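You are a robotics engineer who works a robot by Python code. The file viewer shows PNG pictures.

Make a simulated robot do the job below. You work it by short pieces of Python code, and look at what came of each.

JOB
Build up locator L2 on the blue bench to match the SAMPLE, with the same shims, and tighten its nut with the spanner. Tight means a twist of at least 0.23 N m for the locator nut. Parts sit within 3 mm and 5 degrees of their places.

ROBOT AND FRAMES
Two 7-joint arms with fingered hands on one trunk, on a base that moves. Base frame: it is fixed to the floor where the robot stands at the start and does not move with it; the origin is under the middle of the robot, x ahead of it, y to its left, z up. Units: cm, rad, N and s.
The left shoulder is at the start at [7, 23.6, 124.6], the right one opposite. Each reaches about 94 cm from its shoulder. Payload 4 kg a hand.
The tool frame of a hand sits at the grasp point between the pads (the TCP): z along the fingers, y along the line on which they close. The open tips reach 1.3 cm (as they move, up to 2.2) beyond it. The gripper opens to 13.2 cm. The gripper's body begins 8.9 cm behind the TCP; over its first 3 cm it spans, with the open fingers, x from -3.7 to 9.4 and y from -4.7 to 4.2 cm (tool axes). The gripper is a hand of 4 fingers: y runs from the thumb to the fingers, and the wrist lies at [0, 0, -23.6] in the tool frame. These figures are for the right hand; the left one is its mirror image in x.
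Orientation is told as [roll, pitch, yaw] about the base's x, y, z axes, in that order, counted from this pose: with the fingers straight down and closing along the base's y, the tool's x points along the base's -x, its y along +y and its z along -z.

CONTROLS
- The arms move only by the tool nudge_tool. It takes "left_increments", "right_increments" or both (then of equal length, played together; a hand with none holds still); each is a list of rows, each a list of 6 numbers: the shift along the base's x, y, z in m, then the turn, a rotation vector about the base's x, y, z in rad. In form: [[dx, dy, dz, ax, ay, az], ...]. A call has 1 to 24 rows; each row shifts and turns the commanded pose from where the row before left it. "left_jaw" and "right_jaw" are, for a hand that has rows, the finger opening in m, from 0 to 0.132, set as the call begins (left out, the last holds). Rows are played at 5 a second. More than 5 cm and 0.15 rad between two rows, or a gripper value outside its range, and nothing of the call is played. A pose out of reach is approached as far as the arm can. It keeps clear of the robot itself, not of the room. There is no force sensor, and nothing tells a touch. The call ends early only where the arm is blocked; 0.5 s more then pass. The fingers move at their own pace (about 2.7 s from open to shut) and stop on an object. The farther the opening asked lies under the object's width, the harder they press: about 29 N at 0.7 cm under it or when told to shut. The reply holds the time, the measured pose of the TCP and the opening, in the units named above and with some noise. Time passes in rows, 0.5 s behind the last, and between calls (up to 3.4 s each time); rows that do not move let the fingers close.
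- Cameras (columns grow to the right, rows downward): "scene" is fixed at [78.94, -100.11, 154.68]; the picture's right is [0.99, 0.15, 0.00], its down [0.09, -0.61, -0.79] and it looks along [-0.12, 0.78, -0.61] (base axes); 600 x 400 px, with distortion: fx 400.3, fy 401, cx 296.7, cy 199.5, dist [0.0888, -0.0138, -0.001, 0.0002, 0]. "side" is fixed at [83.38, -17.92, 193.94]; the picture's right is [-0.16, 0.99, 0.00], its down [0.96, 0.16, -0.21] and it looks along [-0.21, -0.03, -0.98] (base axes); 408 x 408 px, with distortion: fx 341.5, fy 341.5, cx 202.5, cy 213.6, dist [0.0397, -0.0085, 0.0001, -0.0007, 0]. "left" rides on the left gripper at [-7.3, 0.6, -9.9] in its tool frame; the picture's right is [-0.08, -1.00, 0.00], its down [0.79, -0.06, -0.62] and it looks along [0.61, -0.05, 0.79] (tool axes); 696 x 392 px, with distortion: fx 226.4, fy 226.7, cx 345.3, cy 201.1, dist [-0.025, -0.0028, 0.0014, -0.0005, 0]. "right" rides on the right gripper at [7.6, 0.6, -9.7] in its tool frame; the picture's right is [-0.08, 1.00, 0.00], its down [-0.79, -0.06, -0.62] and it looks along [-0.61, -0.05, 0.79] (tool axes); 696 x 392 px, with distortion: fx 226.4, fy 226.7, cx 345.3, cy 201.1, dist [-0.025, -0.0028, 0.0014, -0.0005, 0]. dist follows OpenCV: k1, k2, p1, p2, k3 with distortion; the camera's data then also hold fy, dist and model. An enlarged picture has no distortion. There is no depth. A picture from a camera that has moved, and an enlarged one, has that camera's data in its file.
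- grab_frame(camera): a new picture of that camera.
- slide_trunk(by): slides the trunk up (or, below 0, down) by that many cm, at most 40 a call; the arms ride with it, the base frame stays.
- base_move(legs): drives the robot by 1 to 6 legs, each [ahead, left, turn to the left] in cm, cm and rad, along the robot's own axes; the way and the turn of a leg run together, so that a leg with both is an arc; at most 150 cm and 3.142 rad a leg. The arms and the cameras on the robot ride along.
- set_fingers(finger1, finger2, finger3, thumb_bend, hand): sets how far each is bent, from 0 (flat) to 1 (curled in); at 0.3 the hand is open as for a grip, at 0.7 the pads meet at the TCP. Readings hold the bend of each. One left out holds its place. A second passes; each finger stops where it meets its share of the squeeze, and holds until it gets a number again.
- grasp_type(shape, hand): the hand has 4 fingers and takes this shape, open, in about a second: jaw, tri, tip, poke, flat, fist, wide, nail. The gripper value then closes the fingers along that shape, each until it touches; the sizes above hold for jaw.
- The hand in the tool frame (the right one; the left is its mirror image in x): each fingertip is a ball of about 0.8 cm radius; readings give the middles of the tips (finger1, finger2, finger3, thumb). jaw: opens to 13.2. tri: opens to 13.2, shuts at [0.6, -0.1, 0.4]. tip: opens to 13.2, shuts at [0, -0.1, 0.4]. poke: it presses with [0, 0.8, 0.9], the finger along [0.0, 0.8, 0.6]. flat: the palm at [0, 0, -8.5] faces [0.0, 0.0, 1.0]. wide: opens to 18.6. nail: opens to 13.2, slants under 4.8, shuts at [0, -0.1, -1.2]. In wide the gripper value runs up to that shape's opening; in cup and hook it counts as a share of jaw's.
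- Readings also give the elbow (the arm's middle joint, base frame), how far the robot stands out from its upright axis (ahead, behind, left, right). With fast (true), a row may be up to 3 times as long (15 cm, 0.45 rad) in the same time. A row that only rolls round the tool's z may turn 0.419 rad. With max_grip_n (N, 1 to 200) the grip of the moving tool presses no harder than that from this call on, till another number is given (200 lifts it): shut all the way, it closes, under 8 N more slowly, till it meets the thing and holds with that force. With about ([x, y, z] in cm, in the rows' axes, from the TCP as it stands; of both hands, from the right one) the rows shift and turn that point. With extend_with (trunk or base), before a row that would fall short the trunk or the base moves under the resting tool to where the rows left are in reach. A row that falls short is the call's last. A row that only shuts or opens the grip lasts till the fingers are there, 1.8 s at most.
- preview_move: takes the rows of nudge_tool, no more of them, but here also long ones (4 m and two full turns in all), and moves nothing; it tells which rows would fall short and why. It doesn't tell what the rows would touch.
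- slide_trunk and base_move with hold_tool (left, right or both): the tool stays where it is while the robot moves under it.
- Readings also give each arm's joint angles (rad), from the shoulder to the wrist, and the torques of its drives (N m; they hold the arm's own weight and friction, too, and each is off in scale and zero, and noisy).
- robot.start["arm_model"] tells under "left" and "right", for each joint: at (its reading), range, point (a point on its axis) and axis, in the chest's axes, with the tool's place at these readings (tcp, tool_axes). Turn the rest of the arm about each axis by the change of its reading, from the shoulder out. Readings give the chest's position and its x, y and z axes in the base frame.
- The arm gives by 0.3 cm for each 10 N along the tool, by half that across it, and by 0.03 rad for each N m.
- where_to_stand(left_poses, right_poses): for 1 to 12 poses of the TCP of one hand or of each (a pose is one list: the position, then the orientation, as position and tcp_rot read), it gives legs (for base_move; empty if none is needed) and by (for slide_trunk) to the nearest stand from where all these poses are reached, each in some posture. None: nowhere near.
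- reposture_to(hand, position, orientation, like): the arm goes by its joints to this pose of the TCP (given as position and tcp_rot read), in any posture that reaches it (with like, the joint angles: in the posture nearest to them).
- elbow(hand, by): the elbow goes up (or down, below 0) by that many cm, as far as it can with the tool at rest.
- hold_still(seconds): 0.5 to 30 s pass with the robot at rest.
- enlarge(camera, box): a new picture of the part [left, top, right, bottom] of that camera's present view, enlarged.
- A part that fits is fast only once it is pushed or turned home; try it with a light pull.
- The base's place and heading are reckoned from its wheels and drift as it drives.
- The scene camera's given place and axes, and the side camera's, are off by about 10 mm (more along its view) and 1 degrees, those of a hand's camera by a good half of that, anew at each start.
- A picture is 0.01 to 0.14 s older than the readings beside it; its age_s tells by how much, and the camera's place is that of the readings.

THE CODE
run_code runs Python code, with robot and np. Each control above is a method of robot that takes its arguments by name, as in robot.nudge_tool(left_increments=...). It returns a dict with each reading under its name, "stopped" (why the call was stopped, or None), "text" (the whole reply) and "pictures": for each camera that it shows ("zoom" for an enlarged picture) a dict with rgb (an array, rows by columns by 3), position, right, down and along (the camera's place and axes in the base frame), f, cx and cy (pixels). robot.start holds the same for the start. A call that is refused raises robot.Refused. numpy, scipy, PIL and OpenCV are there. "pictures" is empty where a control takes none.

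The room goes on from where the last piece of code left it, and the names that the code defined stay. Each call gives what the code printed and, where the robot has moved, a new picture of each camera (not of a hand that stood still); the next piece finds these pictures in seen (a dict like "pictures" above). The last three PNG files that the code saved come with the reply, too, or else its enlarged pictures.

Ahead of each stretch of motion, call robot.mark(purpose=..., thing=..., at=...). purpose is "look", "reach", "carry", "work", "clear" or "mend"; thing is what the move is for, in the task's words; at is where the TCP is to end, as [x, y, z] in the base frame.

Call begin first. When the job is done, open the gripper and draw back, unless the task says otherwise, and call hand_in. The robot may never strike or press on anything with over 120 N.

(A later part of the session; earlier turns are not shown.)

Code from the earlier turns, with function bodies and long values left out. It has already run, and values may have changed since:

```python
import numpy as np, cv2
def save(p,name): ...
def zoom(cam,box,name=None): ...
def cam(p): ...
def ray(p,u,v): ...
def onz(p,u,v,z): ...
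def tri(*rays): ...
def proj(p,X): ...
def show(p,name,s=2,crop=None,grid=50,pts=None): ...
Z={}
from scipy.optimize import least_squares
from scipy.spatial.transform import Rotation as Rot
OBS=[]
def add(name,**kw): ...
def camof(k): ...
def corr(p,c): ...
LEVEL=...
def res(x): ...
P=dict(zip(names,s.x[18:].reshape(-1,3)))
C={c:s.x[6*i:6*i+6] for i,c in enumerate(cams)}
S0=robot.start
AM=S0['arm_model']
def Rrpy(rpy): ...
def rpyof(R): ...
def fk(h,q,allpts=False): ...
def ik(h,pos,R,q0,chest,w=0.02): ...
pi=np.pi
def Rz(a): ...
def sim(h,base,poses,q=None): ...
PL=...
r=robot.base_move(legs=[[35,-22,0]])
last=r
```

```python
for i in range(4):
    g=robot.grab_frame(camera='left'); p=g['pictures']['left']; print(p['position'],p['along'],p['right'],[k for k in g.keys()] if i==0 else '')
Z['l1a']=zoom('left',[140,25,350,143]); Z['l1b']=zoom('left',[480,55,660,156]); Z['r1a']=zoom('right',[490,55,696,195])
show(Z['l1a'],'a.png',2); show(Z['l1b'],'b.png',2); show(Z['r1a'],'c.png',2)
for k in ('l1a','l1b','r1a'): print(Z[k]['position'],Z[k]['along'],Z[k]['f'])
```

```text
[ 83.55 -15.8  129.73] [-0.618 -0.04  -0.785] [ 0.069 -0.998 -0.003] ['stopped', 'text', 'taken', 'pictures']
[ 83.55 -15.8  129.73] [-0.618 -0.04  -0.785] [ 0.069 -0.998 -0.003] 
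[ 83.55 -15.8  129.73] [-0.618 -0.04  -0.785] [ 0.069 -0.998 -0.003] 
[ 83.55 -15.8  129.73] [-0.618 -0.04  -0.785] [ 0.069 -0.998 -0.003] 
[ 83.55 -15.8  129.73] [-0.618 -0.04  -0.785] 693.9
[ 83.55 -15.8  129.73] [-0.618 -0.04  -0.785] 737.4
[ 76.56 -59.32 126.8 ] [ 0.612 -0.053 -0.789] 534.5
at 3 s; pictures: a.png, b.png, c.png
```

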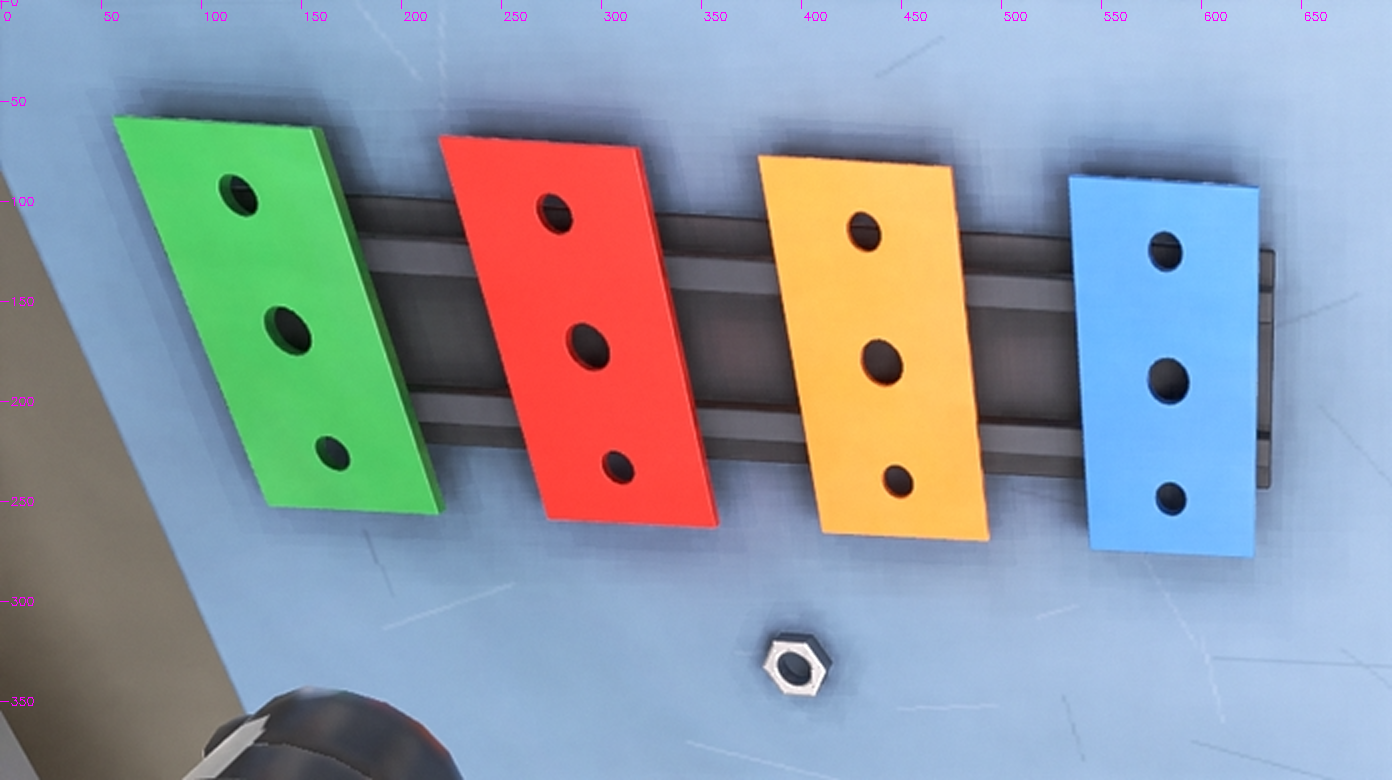

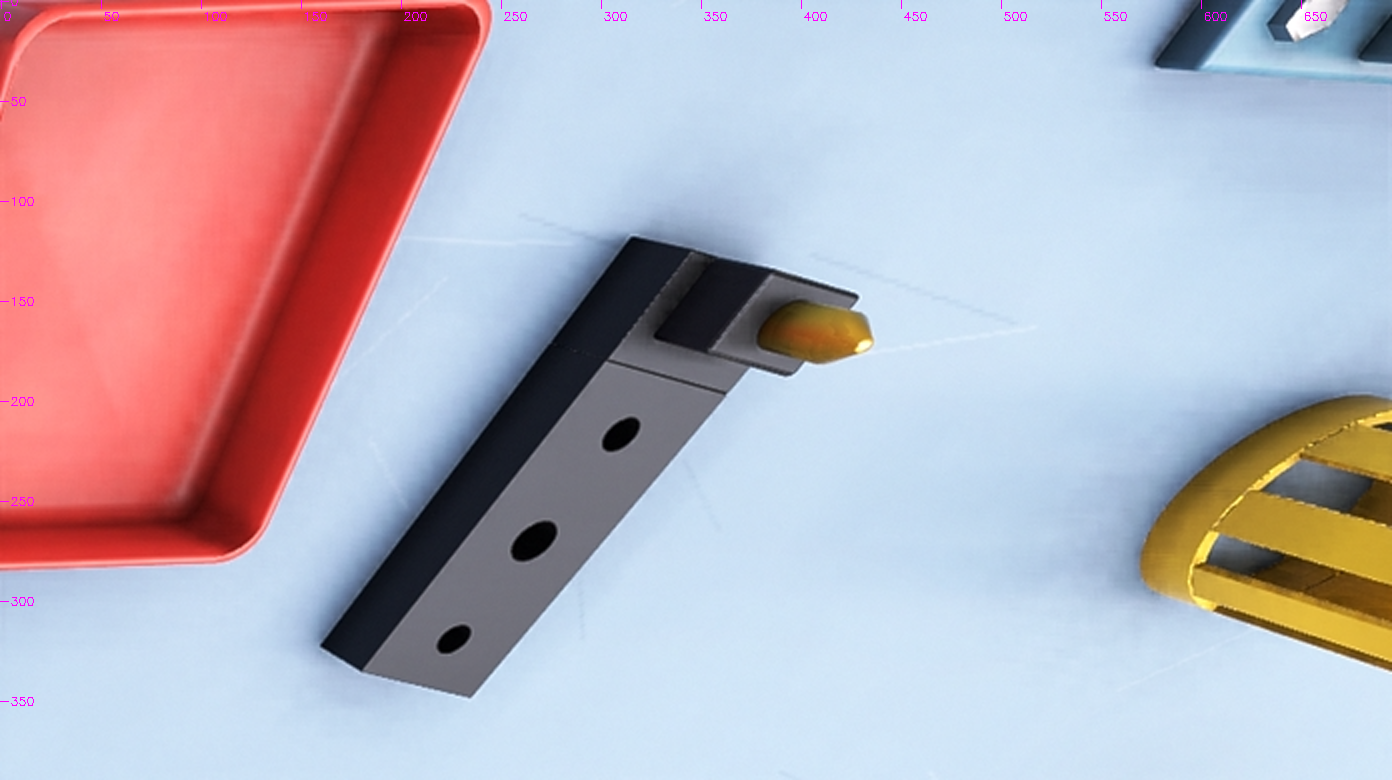

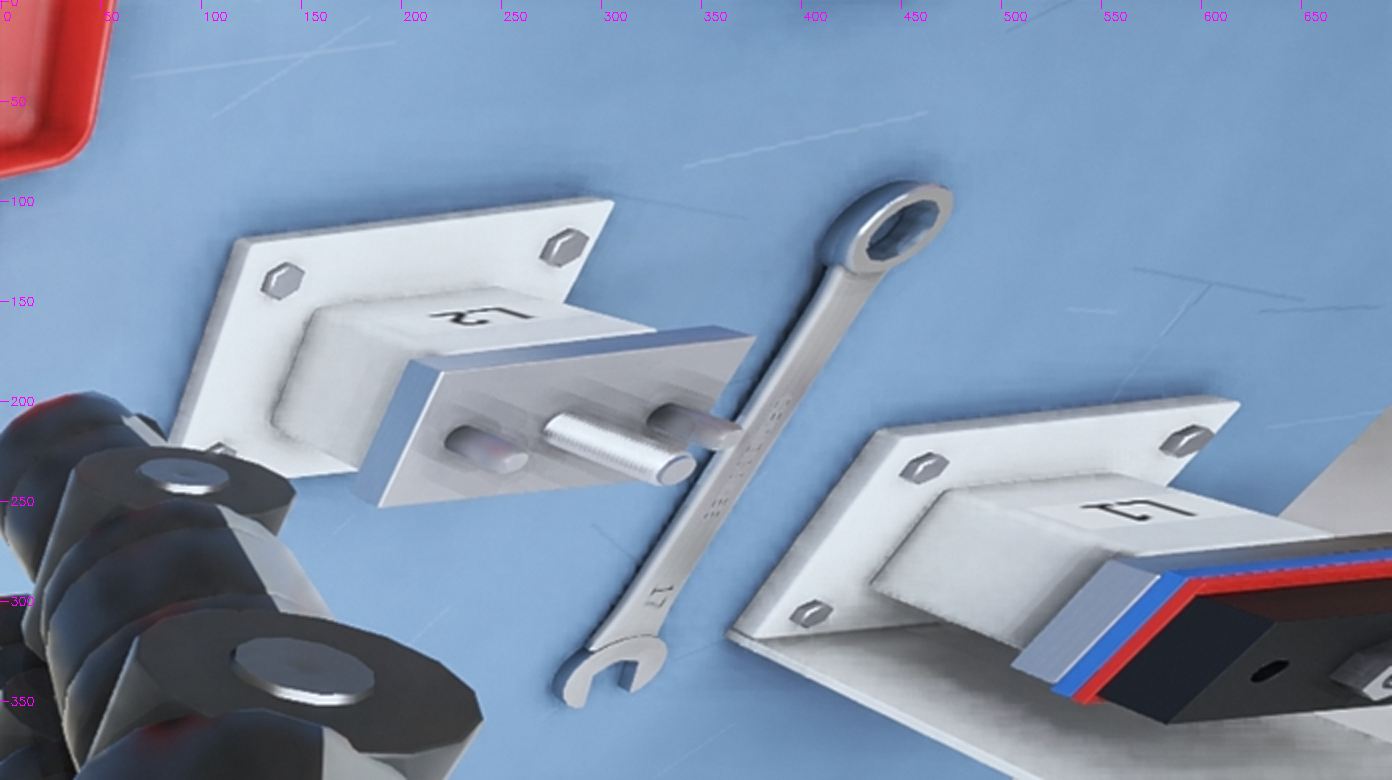

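```python
def addv(k,**kw):
    for n,(X,Y) in kw.items(): OBS.append((n,k,(X+.5)/2-.5,(Y+.5)/2-.5))
addv('l1a',grn2=(238,195),grn1=(288,330),grn0=(333,453),red2=(555,214),red1=(588,346),red0=(618,467),yel2=(864,231),yel1=(882,362),yel0=(898,481),blue2=(1165,251),blue1=(1168,381),blue0=(1171,499),nut=(794,668),
     bluec11=(1070,177),bluec10=(1259,187),bluec01=(1091,549),bluec00=(1254,556),redc11=(440,136),redc10=(637,148),redc01=(547,518),redc00=(714,526))
addv('l1b',blk2=(621,434),blk1=(534,541),blk0=(454,639),blkc01=(362,671),blkc00=(471,697),blkb01=(321,646),pin=(868,345))
addv('r1a',stud=(678,469),dA=(514,461),dB=(732,435),p00=(443,373),p10=(380,507),p01=(754,336),b00=(287,283),b01=(570,248),ring=(903,229),Sb00=(932,469),Sb01=(1196,442),Sb10=(817,615),Sh0=(1271,671),jaw0=(578,708),jaw1=(632,692))
OBS[:]=[o for o in OBS if o[0]!='p11']
LEVEL[1]=['p00','p10','p01']
def stopof(k):
    import re
    m=re.match(r'([lr]\d+)',k); return m.group(1) if m else None
def old(k): return k.startswith('s') or k=='r0'
def shift(p,d):
    R=Rz(d[2]); c=np.array([35.,-22,0]); q=dict(p)
    q['position']=R@(np.array(p['position'])-c)+c+[d[0],d[1],0]
    for a in('right','down','along'): q[a]=R@np.array(p[a])
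    return q
CAMS=['scene','side','right','left']
C.setdefault('left',np.zeros(6)); DR=np.zeros(3); SN={}
SIG={}
RIGID=[]
def bundle(verbose=True,spos=0.04,srot=0.002):
    global DR
    names=sorted({o[0] for o in OBS}); views=sorted({o[1] for o in OBS}); stops=sorted({stopof(k) for k in views}-{None})
    for n in names:
        if n not in P: P[n]=tri(*[ray(view(k),u,v) for m,k,u,v in OBS if m==n])[0]
    idx={n:i for i,n in enumerate(names)}
    vo={k:([idx[o[0]] for o in OBS if o[1]==k],np.array([o[2:] for o in OBS if o[1]==k])) for k in views}
    n0=27; n1=n0+6*len(stops)
    def unpack(x): return {c:x[6*i:6*i+6] for i,c in enumerate(CAMS)},x[24:27],{s:x[n0+6*i:n0+6*i+6] for i,s in enumerate(stops)},x[n1:].reshape(-1,3)
    def res(x):
        Cc,d,sn,X=unpack(x); r=[]
        for k in views:
            c=Cc[camof(k)]+(sn[stopof(k)] if stopof(k) else 0)
            q=corr(Z[k],c)
            if old(k): q=shift(q,d)
            r.append(((proj(q,X[vo[k][0]])-vo[k][1])/SIG.get(k,0.7)).ravel())
        for c in CAMS:
            s=0.55 if c in('right','left') else 1
            r+=[Cc[c][:3]/(np.array([.6,.6,1.])*s),Cc[c][3:]/(0.011*s)]
        r.append(d/[.7,.7,.01])
        for s in stops: r+=[sn[s][:3]/spos,sn[s][3:]/srot]
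        for L in LEVEL:
            zz=X[[idx[n] for n in L if n in idx],2]; r.append((zz-zz.mean())/0.01)
        return np.concatenate(r)
    x0=np.concatenate([C[c] for c in CAMS]+[DR]+[SN.get(s,np.zeros(6)) for s in stops]+[P[n] for n in names])
    s=least_squares(res,x0,loss='soft_l1',f_scale=2.0,x_scale='jac',max_nfev=25)
    Cc,DR,sn,X=unpack(s.x); C.update(Cc); SN.update(sn); P.update(dict(zip(names,X)))
    cov=np.linalg.inv(s.jac.T@s.jac); sd=np.sqrt(np.diag(cov))
    global PSD; PSD=dict(zip(names,sd[n1:].reshape(-1,3)))
    if verbose:
        print('cost',s.cost,'nobs',len(OBS),'drift',DR)
        for i,c in enumerate(CAMS): print(c,C[c],'sd',sd[6*i:6*i+6])
        for k in stops: print(k,SN[k])
        for n,k,u,v in OBS:
            e=proj(view(k),P[n])[0]-[u,v]
            if np.abs(e).max()>2.5*SIG.get(k,.7): print('  out',n,k,e)
def view(k):
    q=corr(Z[k],C[camof(k)]+SN.get(stopof(k),0))
    return shift(q,DR) if old(k) else q
bundle()
for n in sorted(P): 
    if n in PSD: print(n,P[n],PSD[n])
```

```text
cost 54.746702682678 nobs 154 drift [-0.012  0.112 -0.004]
scene [-0.584  0.296 -1.569 -0.001  0.002 -0.004] sd [0.4   0.357 0.641 0.002 0.003 0.003]
side [-0.051  0.123  1.066 -0.01   0.003  0.004] sd [0.327 0.344 0.578 0.002 0.003 0.004]
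right [ 0.236  0.38  -0.45   0.004  0.002  0.   ] sd [0.265 0.312 0.292 0.003 0.003 0.003]
left [ 0.008 -0.087  0.74  -0.     0.012  0.001] sd [0.278 0.269 0.345 0.004 0.003 0.003]
l1 [ 0.    -0.001  0.003 -0.     0.001  0.   ]
r0 [ 0.003 -0.001  0.004 -0.     0.001 -0.   ]
r1 [-0.     0.006 -0.006  0.001 -0.001  0.   ]
  out blkc01 r0 [-6.835  0.109]
  out jaw0 r1a [ 2.037 -0.814]
Sb00 [97.121  0.594 85.944] [0.351 0.372 0.425]
Sb01 [96.9   10.044 85.944] [0.37  0.424 0.425]
Sb10 [103.554   0.748  85.943] [0.366 0.376 0.425]
Sh0 [100.333   2.358  96.449] [0.354 0.376 0.386]
Sh2 [100.18    8.392  96.45 ] [0.367 0.409 0.386]
Snut [100.255   5.377  97.309] [0.36  0.392 0.386]
Spin [100.106  11.62  100.482] [0.371 0.426 0.377]
b00 [ 87.781 -27.774  85.943] [0.3   0.256 0.425]
b01 [ 87.543 -18.327  85.944] [0.31  0.284 0.425]
b10 [ 94.222 -27.635  85.943] [0.306 0.258 0.425]
blk0 [ 68.944 -57.949  86.313] [0.317 0.284 0.425]
blk1 [ 71.938 -58.386  86.312] [0.31  0.282 0.425]
blk2 [ 74.918 -58.824  86.312] [0.305 0.282 0.425]
blkb00 [ 67.207 -59.734  84.39 ] [0.324 0.292 0.436]
blkb01 [ 67.777 -55.746  84.39 ] [0.321 0.28  0.437]
blkc00 [ 67.202 -59.686  86.31 ] [0.323 0.29  0.425]
blkc01 [ 67.772 -55.759  86.311] [0.319 0.279 0.425]
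blue0 [ 72.5   -12.044  86.346] [0.328 0.313 0.425]
blue1 [ 75.528 -11.97   86.345] [0.324 0.311 0.425]
blue2 [ 78.546 -11.891  86.344] [0.32  0.31  0.425]
bluec00 [ 71.11  -14.476  86.343] [0.328 0.304 0.425]
bluec01 [70.965 -9.704 86.345] [0.335 0.324 0.425]
bluec10 [ 80.103 -14.253  86.343] [0.316 0.3   0.425]
bluec11 [79.979 -9.492 86.343] [0.323 0.32  0.425]
dA [ 90.976 -26.004  95.579] [0.297 0.256 0.383]
dB [ 90.806 -19.965  95.581] [0.304 0.274 0.383]
grn0 [71.932 11.499 86.252] [0.371 0.435 0.434]
grn1 [74.956 11.573 86.252] [0.367 0.434 0.434]
grn2 [77.979 11.651 86.251] [0.364 0.433 0.434]
jaw0 [108.287  -5.372  84.948] [0.368 0.35  0.435]
jaw1 [107.661  -3.464  84.882] [0.369 0.359 0.435]
nut [66.275 -0.037 85.194] [0.361 0.376 0.439]
p00 [ 88.842 -27.496  93.334] [0.296 0.253 0.392]
p01 [ 88.606 -18.577  93.331] [0.305 0.28  0.392]
p10 [ 93.163 -27.394  93.333] [0.3   0.254 0.392]
pin [ 78.1   -59.323  90.331] [0.298 0.28  0.406]
red0 [72.13   3.655 86.15 ] [0.355 0.39  0.431]
red1 [75.155  3.725 86.15 ] [0.351 0.389 0.431]
red2 [78.166  3.791 86.149] [0.348 0.388 0.431]
redc00 [70.712  1.227 86.149] [0.353 0.378 0.431]
redc01 [70.593  6.029 86.149] [0.363 0.404 0.431]
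redc10 [79.719  1.426 86.149] [0.342 0.375 0.431]
redc11 [79.604  6.225 86.149] [0.352 0.401 0.431]
ring [88.112 -6.459 85.47 ] [0.328 0.336 0.43 ]
stud [ 90.899 -22.974  97.289] [0.299 0.264 0.377]
yel0 [72.318 -4.209 86.062] [0.341 0.349 0.429]
yel1 [75.343 -4.148 86.061] [0.336 0.348 0.429]
yel2 [78.363 -4.064 86.061] [0.333 0.346 0.429]
at 3 s; pictures: none, as the robot has not moved
```

```python
from scipy.interpolate import PchipInterpolator
def pose(h,r=None):
    r=r or last
    return np.array(r[h+'_position'],float),Rrpy(r[h+'_tcp_rot'])
def yawnear(h,ref):
    y=last[h+'_tcp_rot'][2]; return y+2*pi*round((ref-y)/(2*pi))
YAW={'left':0.,'right':0.}
def mkpath(h,wps,v=4.0,w=0.14,n=None,start=None):
    # wps: [x,y,z,yaw(unwrapped)[,roll,pitch]]; a smooth path through them, eased at both ends
    if start is None:
        rp=last[h+'_tcp_rot']; s=list(last[h+'_position'])+[yawnear(h,YAW[h]),rp[0],rp[1]]
    else: s=list(start)+[0]*(6-len(start))
    W=np.array([s]+[list(p)+[0]*(6-len(p)) for p in wps],float)
    d=np.maximum(np.maximum(np.linalg.norm(np.diff(W[:,:3],axis=0),axis=1)/v,np.linalg.norm(np.diff(W[:,3:],axis=0),axis=1)/w),1e-3)
    t=np.concatenate([[0],np.cumsum(d)])
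    f=PchipInterpolator(t,W) if len(W)>2 else (lambda x: W[0]+np.outer(x/t[-1],W[1]-W[0]))
    tt=np.linspace(0,t[-1],400); F=f(tt)
    dd=np.maximum(np.linalg.norm(np.diff(F[:,:3],axis=0),axis=1)/v,np.linalg.norm(np.diff(F[:,3:],axis=0),axis=1)/w)+1e-9
    ss=np.concatenate([[0],np.cumsum(dd)])
    N=n or max(1,int(np.ceil(ss[-1]+ (1.5 if ss[-1]>2 else 0.3))))
    sp=np.minimum(1,np.minimum((np.arange(N)+1)/2.0,(N-np.arange(N))/2.5))
    u=np.concatenate([[0],np.cumsum(sp)])/sp.sum()*ss[-1]
    G=f(np.interp(u,ss,tt))
    rows=[]
    for a,b in zip(G[:-1],G[1:]):
        Ra=Rrpy([a[4],a[5],a[3]]); Rb=Rrpy([b[4],b[5],b[3]])
        rows.append([float(x) for x in np.concatenate([(b[:3]-a[:3])/100,Rot.from_matrix(Rb@Ra.T).as_rotvec()])])
    return rows,G
LOG=[]
def rep(h,r=None):
    r=r or last
    print('t',r['time_s'],'stop',r['stopped'],h,r[h+'_position'],r[h+'_tcp_rot'],'w',r[h+'_grip_width'],'\n q',r[h+'_joint angles'],'tq',r[h+'_joint torques'],'\n tips',r[h+'_fingertips'],'bend',r[h+'_bend'],'chest',r['chest position'])
def play(h,rows,jaw=None,**kw):
    global last
    for i in range(0,len(rows),24):
        a={h+'_increments':rows[i:i+24]}
        if jaw is not None and i==0: a[h+'_jaw']=jaw/100
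        last=robot.nudge_tool(**a,**kw); LOG.append(last)
        if last['stopped']: print(last['text']); break
    return last
def go(h,wps,jaw=None,v=4.0,w=0.14,n=None,**kw):
    rows,G=mkpath(h,wps,v,w,n)
    play(h,rows,jaw,**kw); YAW[h]=G[-1][3]; rep(h)
def prev(h,wps,start=None):
    rp=last[h+'_tcp_rot']; s=list(last[h+'_position'])+[yawnear(h,YAW[h]),rp[0],rp[1]]
    W=np.array([s]+[list(p)+[0]*(6-len(p)) for p in wps],float); rows=[]
    for a,b in zip(W[:-1],W[1:]):
        m=int(abs(b[3]-a[3])/2.5)+1
        for j in range(m):
            a1=a+(b-a)*j/m; b1=a+(b-a)*(j+1)/m
            Ra=Rrpy([a1[4],a1[5],a1[3]]); Rb=Rrpy([b1[4],b1[5],b1[3]])
            rows.append([float(x) for x in np.concatenate([(b1[:3]-a1[:3])/100,Rot.from_matrix(Rb@Ra.T).as_rotvec()])])
    print(robot.preview_move(**{h+'_increments':rows})['text'])
prev('left',[[75.5,-12,95,1.595],[75.5,-12,86.6,1.595],[75.5,-12,100,1.6],[90.9,-23,104,3.167],[90.9,-23,94,3.167],[90.9,-23,102,3.167],[75.2,3.7,95,1.6],[75.2,3.7,86.4,1.6],[66.3,0,86,1.6],[90.9,-23,100,3.167],[98.5,-5,86,3.2],[98.5,-5,104,3.2],[85,-31,98,4.1]])
prev('right',[[72,-58.4,100,-.145],[72,-58.4,86,-.145],[72,-58.4,100,-.145],[90.9,-23,106,1.6],[90.9,-23,95.8,1.6]])
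```

```text
every row is in reach
left fingertips at the last pose, as now bent (base frame): [[89.5, -37.0, 97.5], [90.8, -35.2, 97.5], [92.1, -33.3, 97.4], [78.5, -26.5, 97.6]]
right hand would fall short: row 4, 5 (row 4: joint 1, 2, 5 at its end (1 is at the shoulder); short by 16.0 cm and 0.681 rad; another posture of the arm reaches the last pose; with extend_with the robot looks for a place from which the rows are in reach)
right fingertips at the last pose, as now bent (base frame): [[83.3, -25.3, 95.3], [83.2, -23.0, 95.3], [83.1, -20.7, 95.3], [98.1, -22.6, 95.4]]
at 3 s; pictures: scene, side
```

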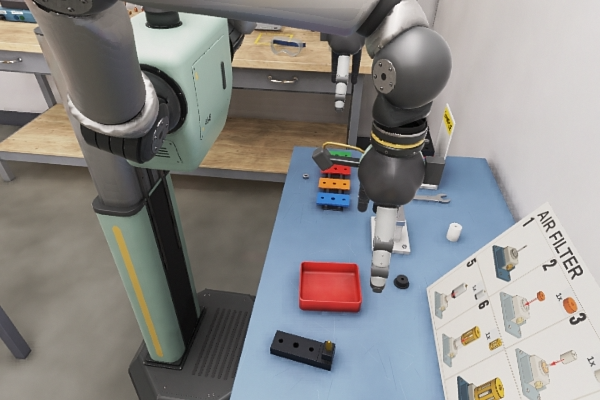

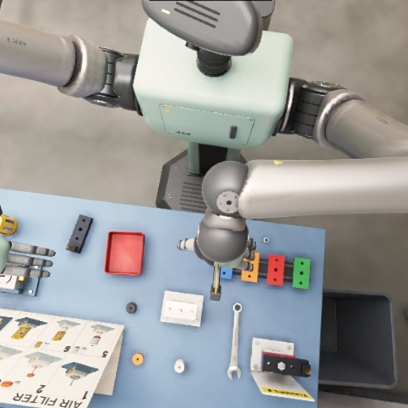

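```python
def chestT():
    return np.array(last['chest position']),np.array(last['chest axes']).T
def fkw(h,q):
    c,A=chestT(); T,R,pts=fk(h,q,True); return A@T+c,A@R,pts@A.T+c
def ikw(h,p,yaw,q0):
    c,A=chestT(); return ik(h,A.T@(np.array(p)-c),A.T@Rrpy([0,0,yaw]),np.array(q0,float),np.zeros(3))
print(fkw('right',last['right_joint angles'])[0],last['right_position'])
for q0 in ([1.9,1.1,-2.2,2.3,-1.3,0,1],[2.1,1.2,-2.4,2.3,-1.3,0.3,1]):
    q,e=ikw('right',[68.5,-59,98],-.145,q0); print(q,e,fkw('right',q)[2][3])
    qa=np.array(last['right_joint angles'])
    for t in np.linspace(0,1,9):
        T,R,pts=fkw('right',qa+(q-qa)*t); print('   ',T,R[:,2],pts[3])
    qq=q
    for p,y in [([72,-58.4,86],-.145),([72,-58.4,100],-.145),([80,-42,104],.7),([90.9,-23,106],1.6),([90.9,-23,96],1.6)]:
        qq,e=ikw('right',p,y,qq); print(qq,e)
```

```text
[ 83.666 -59.656 117.468] [84.18, -59.84, 117.38]
[ 2.628  1.342 -2.54   2.439 -1.466  0.185  1.135] 7.097417265132617e-05 [ 48.968 -79.504 131.656]
    [ 83.666 -59.656 117.468] [-0.003  0.002 -1.   ] [ 54.016 -65.484 151.058]
    [ 76.986 -71.006 118.538] [ 0.094  0.005 -0.996] [ 44.045 -70.2   149.654]
    [ 70.476 -75.842 114.203] [ 0.147  0.097 -0.984] [ 36.566 -74.197 144.3  ]
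    [ 67.328 -74.413 107.355] [ 0.167  0.238 -0.957] [ 33.071 -77.295 136.904]
    [ 67.372 -68.758 101.489] [ 0.142  0.368 -0.919] [ 33.803 -79.413 129.838]
    [ 68.515 -61.921  98.154] [ 0.076  0.427 -0.901] [ 37.732 -80.57  125.184]
    [ 69.135 -56.923  96.874] [ 0.005  0.381 -0.924] [ 42.947 -80.87  124.114]
    [ 69.037 -55.793  96.809] [-0.025  0.228 -0.973] [ 47.291 -80.464 126.628]
    [ 68.5   -58.995  97.999] [ 0.  0. -1.] [ 48.968 -79.504 131.656]
[ 2.158  1.168 -2.566  2.237 -1.085 -0.091  1.07 ] 1.686693882300235e-05
[ 2.529  1.233 -2.423  2.337 -1.433  0.249  1.128] 1.3839054979252392e-05
[ 2.326  0.655 -2.173  2.137 -1.176  0.435  0.679] 1.777646875270345e-05
[ 2.276 -0.002 -2.26   1.501 -0.929  0.748 -0.11 ] 4.2721715693701534e-05
[ 2.099 -0.018 -2.307  1.516 -0.85   0.564 -0.067] 5.004580359054121e-06
[ 2.628  1.342 -2.54   2.439 -1.466  0.185  1.135] 4.399424244342101e-05 [ 48.968 -79.504 131.656]
    [ 83.666 -59.656 117.468] [-0.003  0.002 -1.   ] [ 54.016 -65.484 151.058]
    [ 76.986 -71.006 118.538] [ 0.094  0.005 -0.996] [ 44.045 -70.2   149.654]
    [ 70.476 -75.842 114.203] [ 0.147  0.097 -0.984] [ 36.566 -74.197 144.3  ]
    [ 67.328 -74.413 107.355] [ 0.167  0.238 -0.957] [ 33.071 -77.295 136.904]
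    [ 67.372 -68.758 101.489] [ 0.142  0.368 -0.919] [ 33.803 -79.413 129.838]
    [ 68.515 -61.921  98.154] [ 0.076  0.427 -0.901] [ 37.732 -80.57  125.184]
    [ 69.135 -56.923  96.874] [ 0.005  0.381 -0.924] [ 42.947 -80.87  124.114]
    [ 69.037 -55.793  96.809] [-0.025  0.228 -0.973] [ 47.291 -80.464 126.628]
    [ 68.5   -58.995  97.999] [ 0.  0. -1.] [ 48.968 -79.504 131.656]
[ 2.158  1.168 -2.566  2.237 -1.085 -0.091  1.07 ] 1.686702267018265e-05
[ 2.529  1.233 -2.423  2.337 -1.433  0.249  1.128] 1.3839148557016607e-05
[ 2.326  0.655 -2.173  2.137 -1.176  0.435  0.679] 1.7776491252788022e-05
[ 2.276 -0.002 -2.26   1.501 -0.929  0.748 -0.11 ] 4.2721706590836195e-05
[ 2.099 -0.018 -2.307  1.516 -0.85   0.564 -0.067] 5.004566450727154e-06
at 3 s; pictures: none, as the robot has not moved
```

```python
q,e=ikw('right',[70.3,-58.3,96],-.145,[2.2,1.2,-2.35,2.3,-1.25,0.1,1.1]); print(q,e)
robot.mark(purpose='reach',thing='locator block',at=[70.3,-58.3,96])
last=robot.reposture_to(hand='right',position=[70.3,-58.3,96],orientation=[0,0,-.145],like=[float(x) for x in q]); rep('right')
YAW['right']=-.145
if not last['stopped']:
    robot.mark(purpose='reach',thing='blue shim',at=[75.5,-12,86.6])
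    go('left',[[75.5,-12,94,1.595]],jaw=10.8)
```

```text
[ 2.337  1.316 -2.321  2.381 -1.442  0.119  1.139] 7.208447347584489e-06
t 9.8 stop None right [70.42, -58.33, 96.04] [0.001, 0.005, -0.148] w 13.21 
 q [2.325, 1.321, -2.293, 2.389, -1.457, 0.129, 1.15] tq [10.54, -9.87, 9.28, -2.21, 0.0, 0.19, -0.01] 
 tips [[2.34, 7.38, 0.4], [0.01, 7.39, 0.5], [-2.33, 7.37, 0.5], [-0.03, -7.49, 0.36]] bend [0.3, 0.3, 0.3, 0.3] chest [35.83, -22.43, 124.46]
t 13.3 stop None left [75.26, -11.98, 94.22] [0.003, -0.004, 1.593] w 10.79 
 q [2.004, 0.476, -2.033, 2.238, -1.143, 0.148, 0.166] tq [14.44, 2.09, 6.07, -1.63, 0.01, -0.14, -0.28] 
 tips [[-2.36, 6.25, 0.53], [0.02, 6.22, 0.6], [2.29, 6.18, 0.61], [0.0, -6.25, 0.45]] bend [0.37, 0.37, 0.37, 0.38] chest [35.87, -22.55, 124.58]
at 13 s; pictures: scene, right, left, side
```

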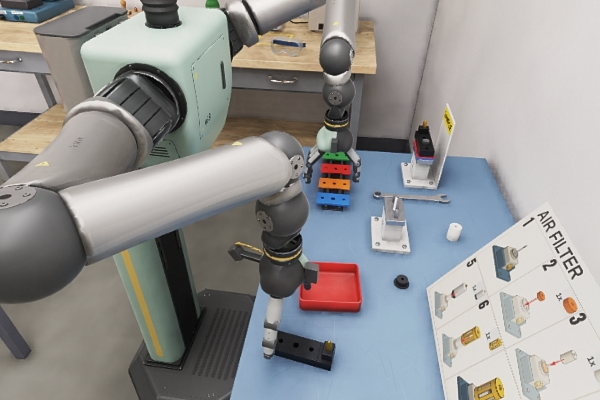

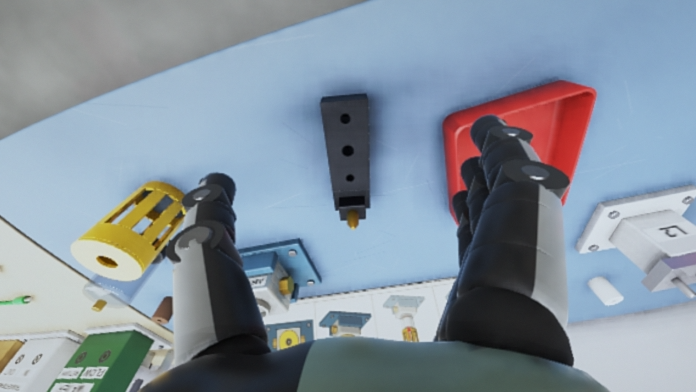

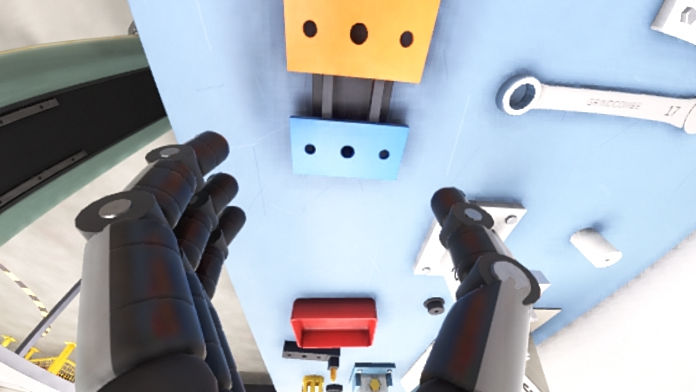

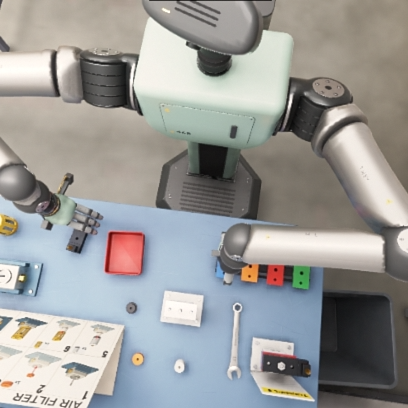

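```python
def mount(r,h,p=None):
    p=p or r['pictures'][h]; T,R=pose(h,r); Rc=np.stack([p['right'],p['down'],p['along']],1)
    return R.T@(np.array(p['position'])-T),Rot.from_matrix(R.T@Rc).as_rotvec()
for h in('left','right'):
    print(h,mount(S0,h)); print(h,mount(r,h)); print(h,mount(last,h,seen[h])); print(last['pictures'].keys())
print(seen['left']['position'],last['pictures']['left']['position'])
Z['l2a']=zoom('left',[200,10,520,190]); Z['l2b']=zoom('left',[400,60,696,290]); Z['r2a']=zoom('right',[230,85,480,235])
Z['r2b']=zoom('right',[520,175,696,305]); Z['l2c']=zoom('left',[260,310,400,390])
show(Z['l2a'],'a.png',2); show(Z['l2b'],'b.png',2); show(Z['r2a'],'c.png',2)
print(Z['l2a']['position'])
```

```text
left (array([-7.311,  0.622, -9.848]), array([-0.504,  0.548, -1.581]))
Traceback (most recent call last):
  File "code19", line 6, in <module>
    print(h,mount(S0,h)); print(h,mount(r,h)); print(h,mount(last,h,seen[h])); print(last['pictures'].keys())
                                  ~~~~~^^^^^
  File "code19", line 3, in mount
    p=p or r['pictures'][h]; T,R=pose(h,r); Rc=np.stack([p['right'],p['down'],p['along']],1)
           ~~~~~~~~~~~~~^^^
KeyError: 'left'
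at 13 s; pictures: none, as the robot has not moved
```

```python
show(Z['r2b'],'a.png',2); show(Z['l2c'],'b.png',2)
Z['sc_h2']=zoom('scene',[290,125,390,215]); show(Z['sc_h2'],'c.png',2)
```

```text
Traceback (most recent call last):
  File "code20", line 1, in <module>
    show(Z['r2b'],'a.png',2); show(Z['l2c'],'b.png',2)
         ~^^^^^^^
KeyError: 'r2b'
at 13 s; pictures: none, as the robot has not moved
```

```python
for h,k in(('left','l1a'),('right','r1a')):
    print(h,mount(S0,h)); print(h,mount(r,h,Z[k])); print(h,mount(last,h,seen[h]))
print(last['pictures'].keys())
Z['l2a']=zoom('left',[200,10,520,190]); Z['l2b']=zoom('left',[400,60,696,290]); Z['r2a']=zoom('right',[230,85,480,235])
Z['r2b']=zoom('right',[520,175,696,305]); Z['l2c']=zoom('left',[260,310,400,390])
show(Z['l2a'],'a.png',2); show(Z['l2b'],'b.png',2); show(Z['r2a'],'c.png',2)
print(Z['l2a']['position'],seen['left']['position'])
```

```text
left (array([-7.311,  0.622, -9.848]), array([-0.504,  0.548, -1.581]))
left (array([-7.185,  0.628, -9.706]), array([-0.502,  0.547, -1.583]))
left (array([-7.363,  0.577, -9.829]), array([-0.504,  0.549, -1.582]))
right (array([ 7.659,  0.487, -9.594]), array([-0.506, -0.549,  1.582]))
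right (array([ 7.644,  0.463, -9.404]), array([-0.505, -0.545,  1.583]))
right (array([ 7.7  ,  0.537, -9.641]), array([-0.505, -0.546,  1.582]))
dict_keys([])
[ 74.55  -4.67 104.08] [ 74.55  -4.67 104.08]
at 13 s; pictures: a.png, b.png, c.png
```

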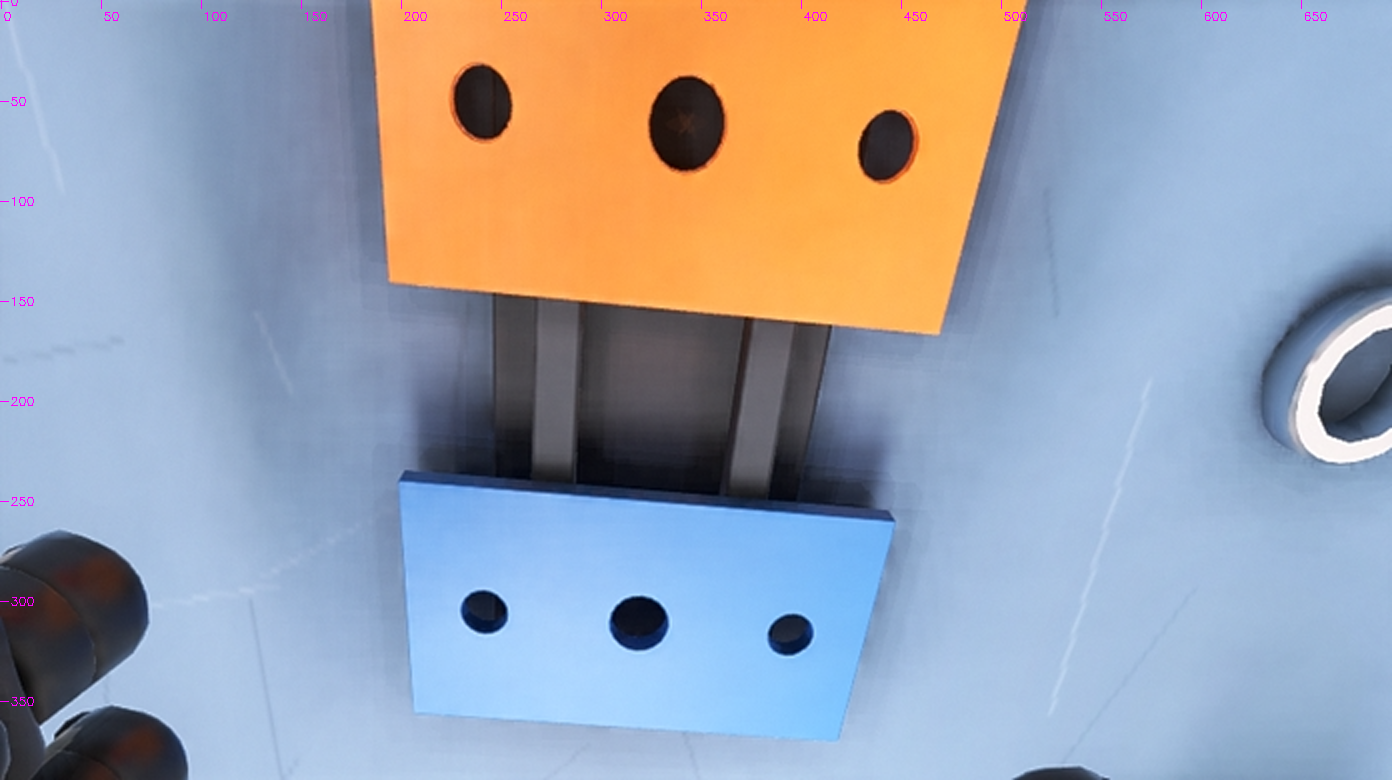

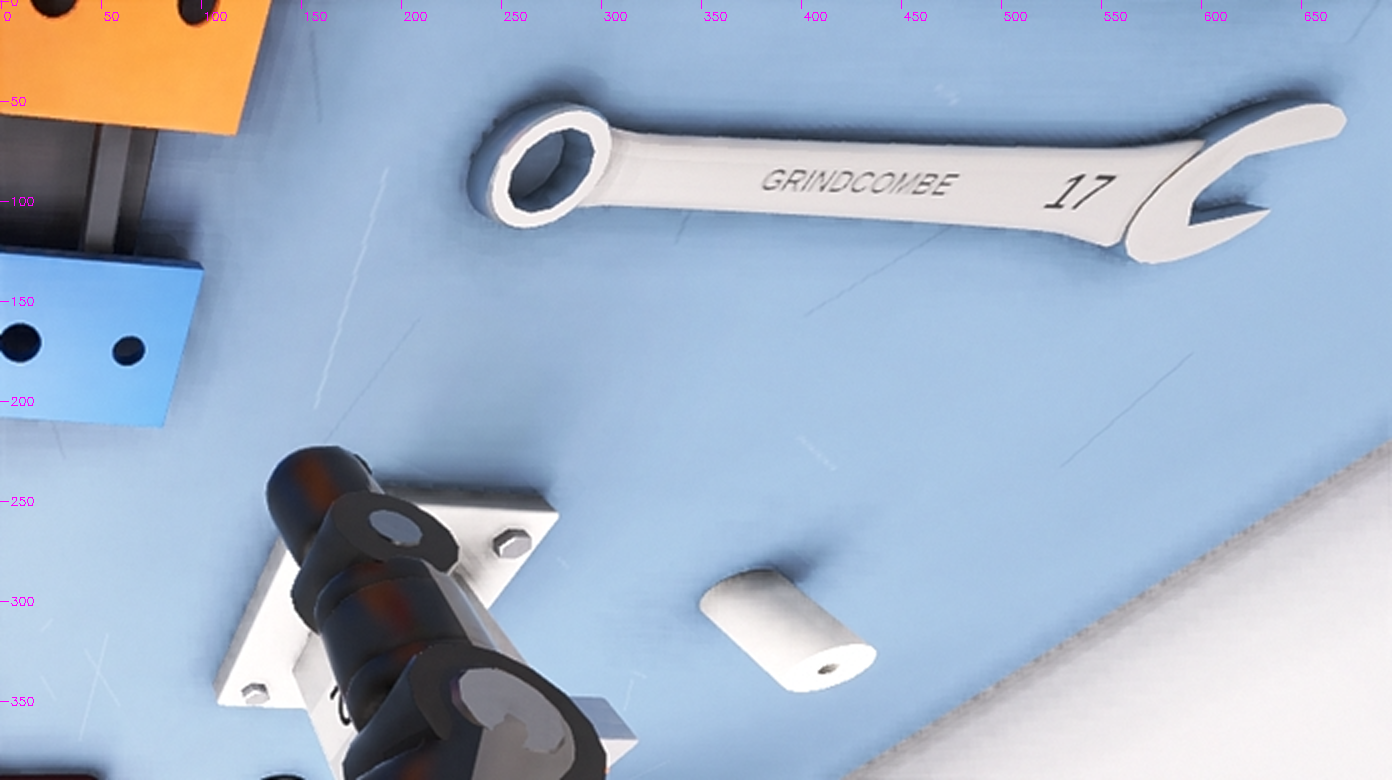

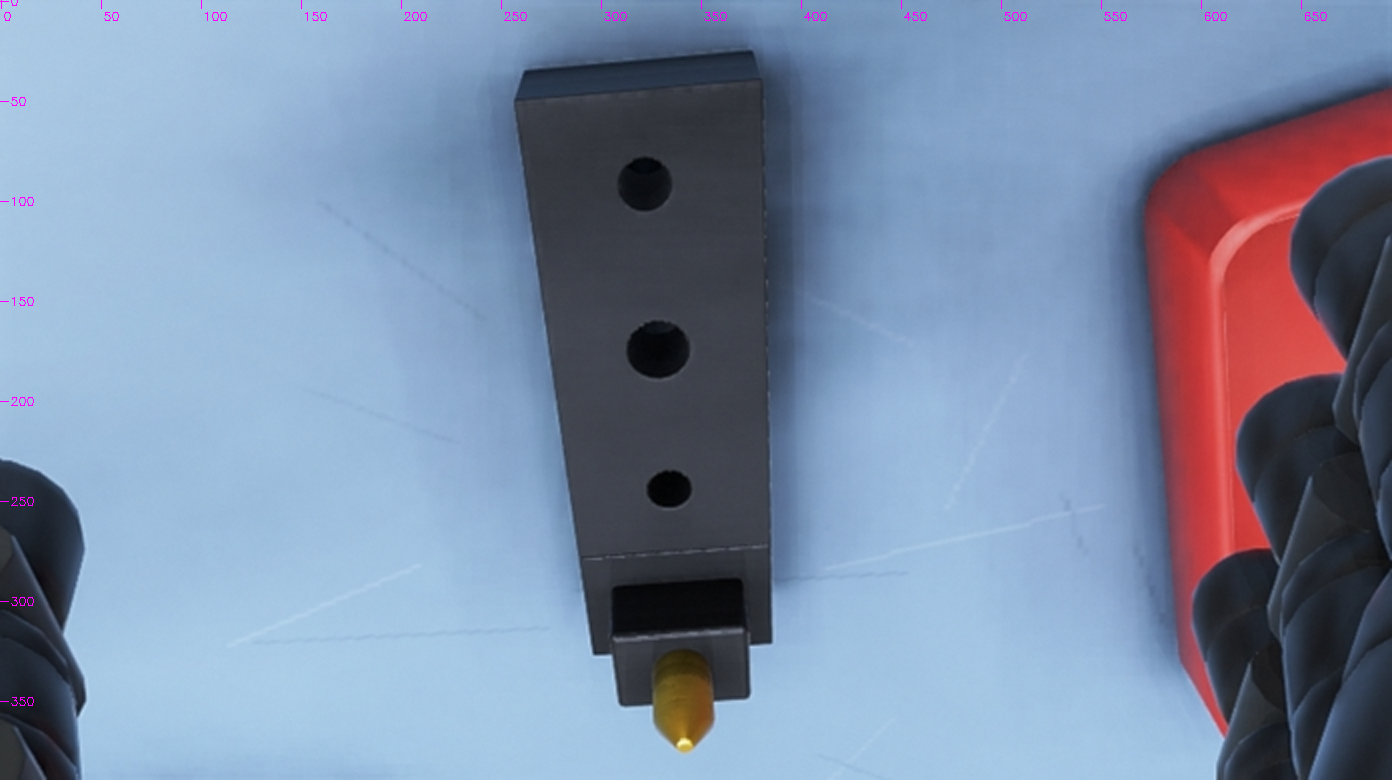

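```python
show(Z['r2b'],'a.png',2); show(Z['l2c'],'b.png',2)
Z['sc_h2']=zoom('scene',[290,125,390,215]); show(Z['sc_h2'],'c.png',2)
```

```text
at 13 s; pictures: a.png, b.png, c.png
```

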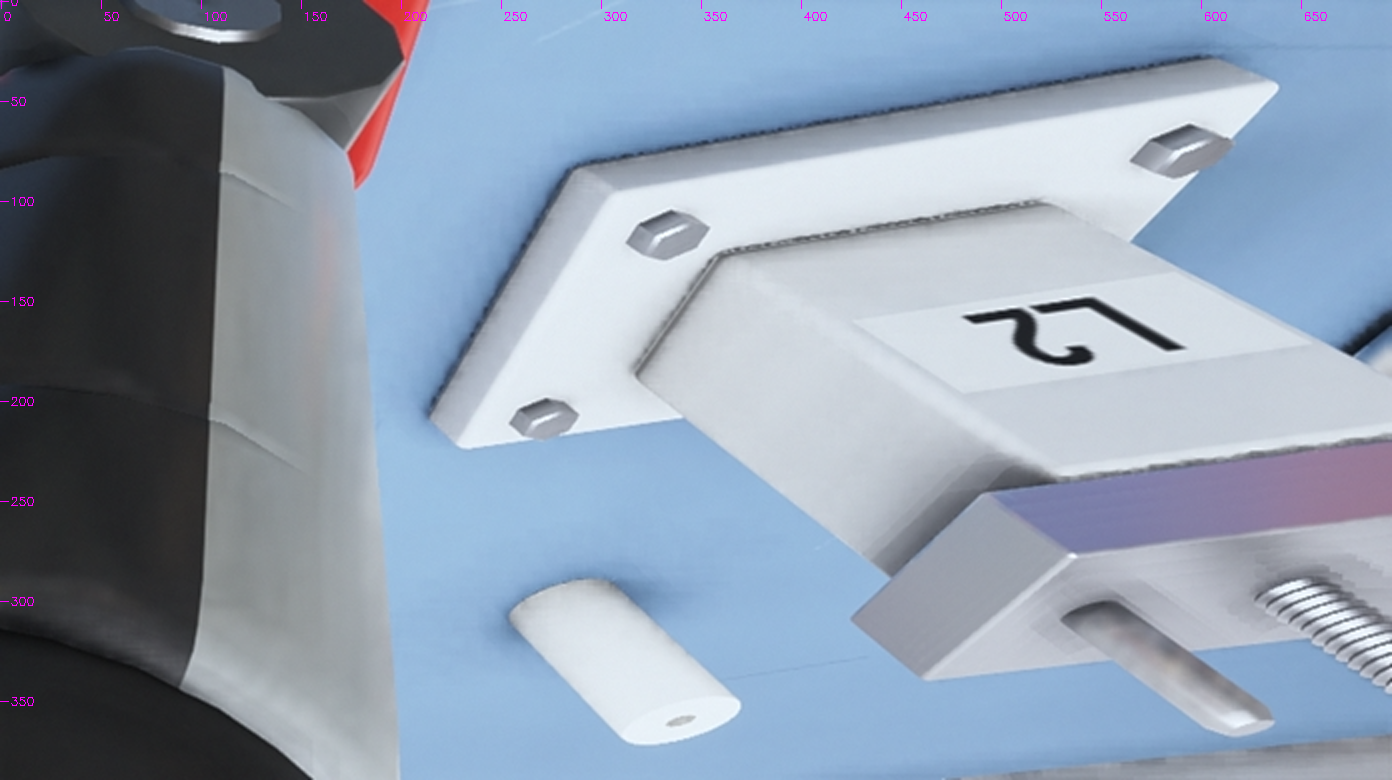

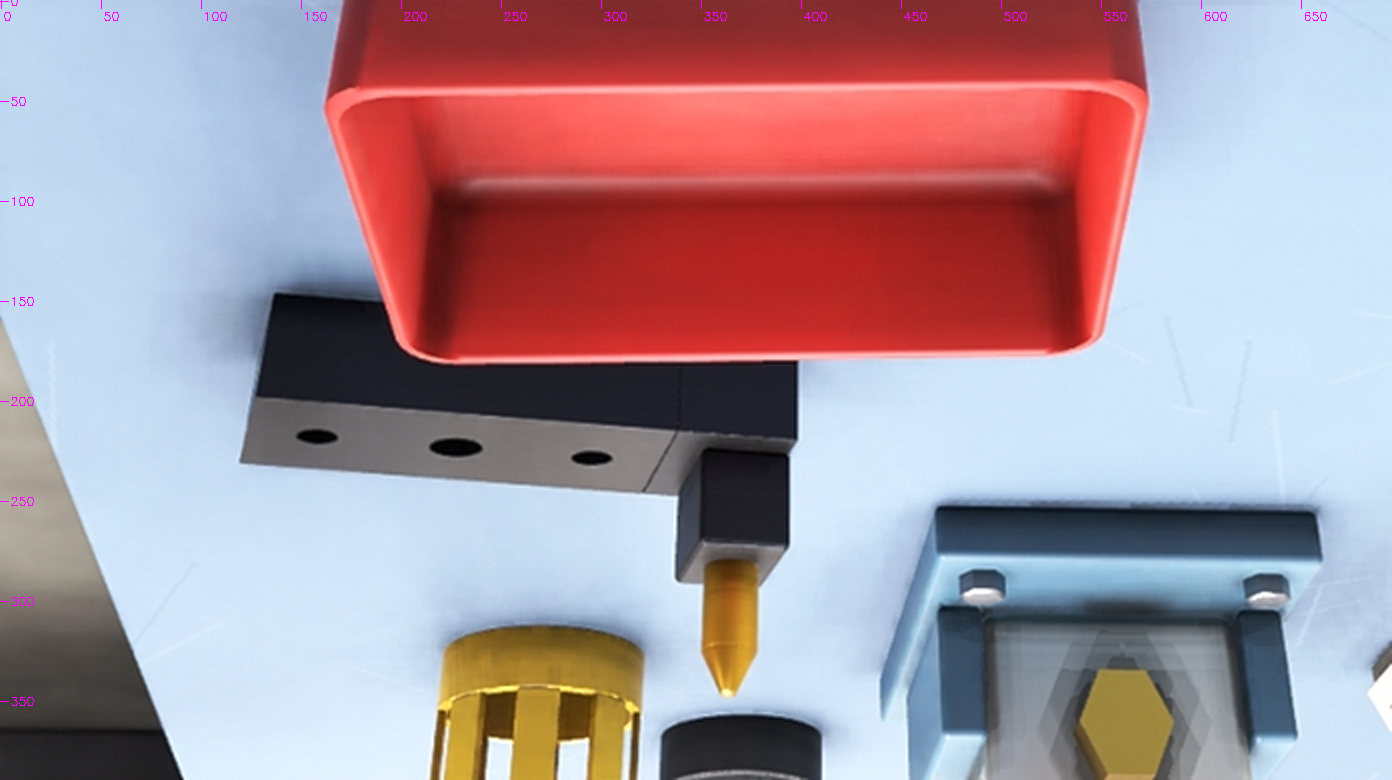

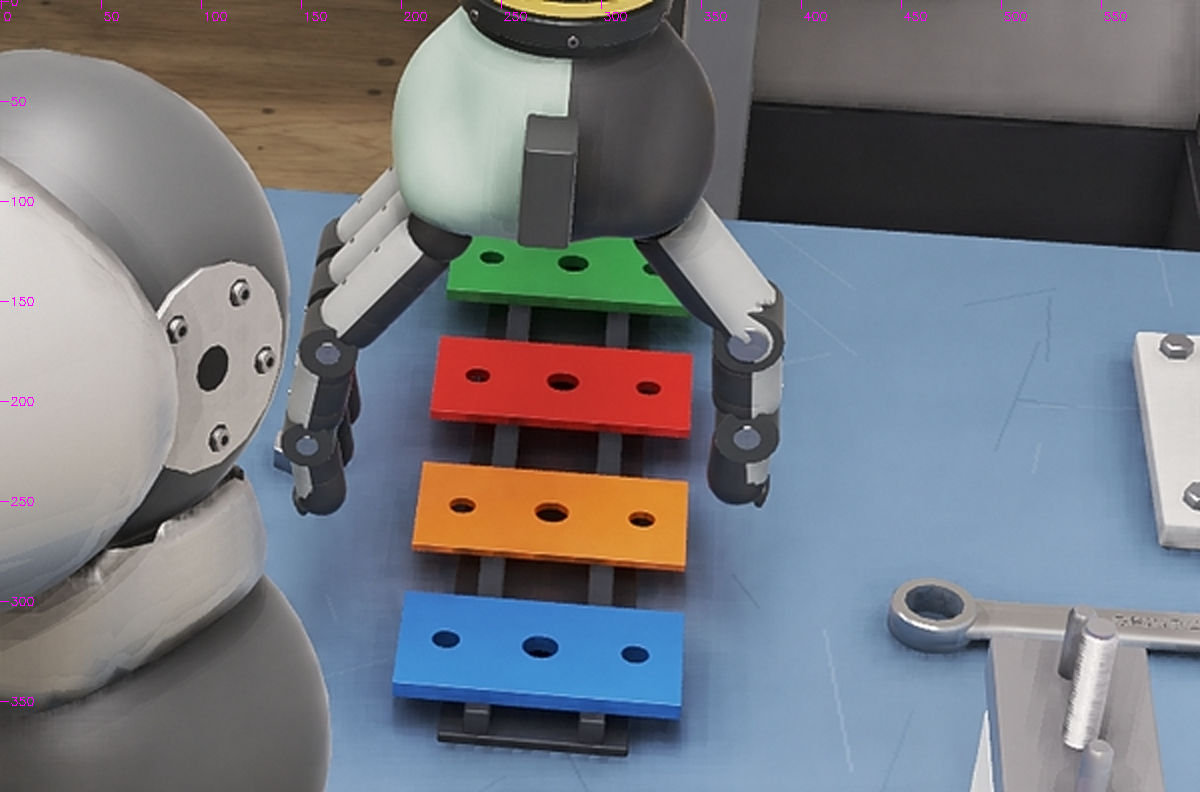

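```python
addv('l2a',yel0=(481,102),yel1=(687,125),yel2=(889,147),blue0=(484,611),blue1=(639,623),blue2=(790,635),bluec01=(399,481),bluec11=(895,521),bluec00=(415,712),bluec10=(839,740))
addv('l2b',ring=(552,168),b00=(256,695))
addv('l2c',blk0=(317,436),blk1=(456,447),blk2=(592,458),blkc01=(256,396),blkc00=(241,462),blkb01=(274,294),pin=(727,693))
addv('r2a',blk0=(645,184),blk1=(658,349),blk2=(669,489),blkc00=(515,100),blkc01=(762,78),blkb00=(525,71),blkb01=(752,50),pin=(685,745))
addv('r2b',p00=(1075,554),p10=(926,679),b00=(677,243),b01=(1196,160),b10=(551,425),dA=(1250,725))
OBS[:]=[o for o in OBS if not(o[0]=='blkc01' and o[1]=='r0')]
SIG['r2b']=1.5; SIG['l2b']=1.0
bundle()
for n in ['blue0','blue1','blue2','bluec00','bluec01','bluec10','bluec11','red1','stud','dA','dB','p00','blk1','blkb00','nut']: print(n,P[n],PSD[n])
MT={'left':np.array([-7.31,0.6,-9.85]),'right':np.array([7.64,0.55,-9.65])}
def mountR(h):
    if h=='left': R=np.array([[-0.08,-1,0],[0.79,-0.06,-0.62],[0.61,-0.05,0.79]]).T
    else: R=np.array([[-0.08,1,0],[-0.79,-0.06,-0.62],[-0.61,-0.05,0.79]]).T
    return R
MR={'left':Rot.from_rotvec([-0.5035,0.548,-1.582]).as_matrix(),'right':Rot.from_rotvec([-0.5045,-0.5475,1.582]).as_matrix()}
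def toolfromcam(h,p):
    Rc=np.stack([p['right'],p['down'],p['along']],1); U,_,Vt=np.linalg.svd(Rc); Rc=U@Vt
    R=Rc@MR[h].T; return np.array(p['position'])-R@MT[h],R
T,R=toolfromcam('left',Z['l2a']); print(T,rpyof(R))
```

```text
cost 47.66178145557958 nobs 186 drift [ 0.403  0.105 -0.005]
scene [-0.488  0.103 -1.129 -0.001  0.003 -0.003] sd [0.369 0.299 0.341 0.001 0.003 0.003]
side [-0.253  0.352  1.49  -0.009  0.001  0.006] sd [0.246 0.26  0.379 0.002 0.002 0.004]
right [ 0.263  0.891 -0.279  0.004 -0.     0.002] sd [0.115 0.249 0.28  0.002 0.002 0.003]
left [ 0.416 -0.434  0.265 -0.001  0.012  0.003] sd [0.076 0.217 0.269 0.002 0.003 0.003]
l1 [ 0.005 -0.001  0.006 -0.     0.     0.001]
l2 [-0.    -0.004 -0.004 -0.     0.001 -0.   ]
r0 [ 0.003 -0.     0.003 -0.     0.    -0.001]
r1 [ 0.017  0.007 -0.013  0.001  0.     0.   ]
r2 [-0.017  0.001  0.008 -0.    -0.001  0.   ]
  out jaw0 r1a [ 2.044 -0.871]
blue0 [ 73.164 -12.47   86.929] [0.073 0.071 0.342]
blue1 [ 76.161 -12.408  86.928] [0.072 0.071 0.342]
blue2 [ 79.145 -12.346  86.928] [0.072 0.073 0.342]
bluec00 [ 71.778 -14.874  86.926] [0.073 0.071 0.342]
bluec01 [ 71.652 -10.151  86.927] [0.074 0.072 0.342]
bluec10 [ 80.688 -14.671  86.925] [0.072 0.074 0.342]
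bluec11 [80.568 -9.954 86.925] [0.074 0.074 0.342]
red1 [75.829  3.132 86.735] [0.093 0.089 0.347]
stud [ 91.36  -23.317  97.735] [0.081 0.093 0.338]
dA [ 91.428 -26.32   96.035] [0.084 0.093 0.338]
dB [ 91.274 -20.336  96.039] [0.079 0.092 0.338]
p00 [ 89.307 -27.796  93.824] [0.086 0.09  0.338]
blk1 [ 72.491 -58.369  86.928] [0.161 0.116 0.342]
blkb00 [ 67.8   -59.663  84.993] [0.166 0.121 0.343]
nut [67.029 -0.571 85.794] [0.092 0.091 0.351]
[ 75.284 -11.935  94.206] [ 0.003 -0.003  1.593]
at 13 s; pictures: none, as the robot has not moved
```

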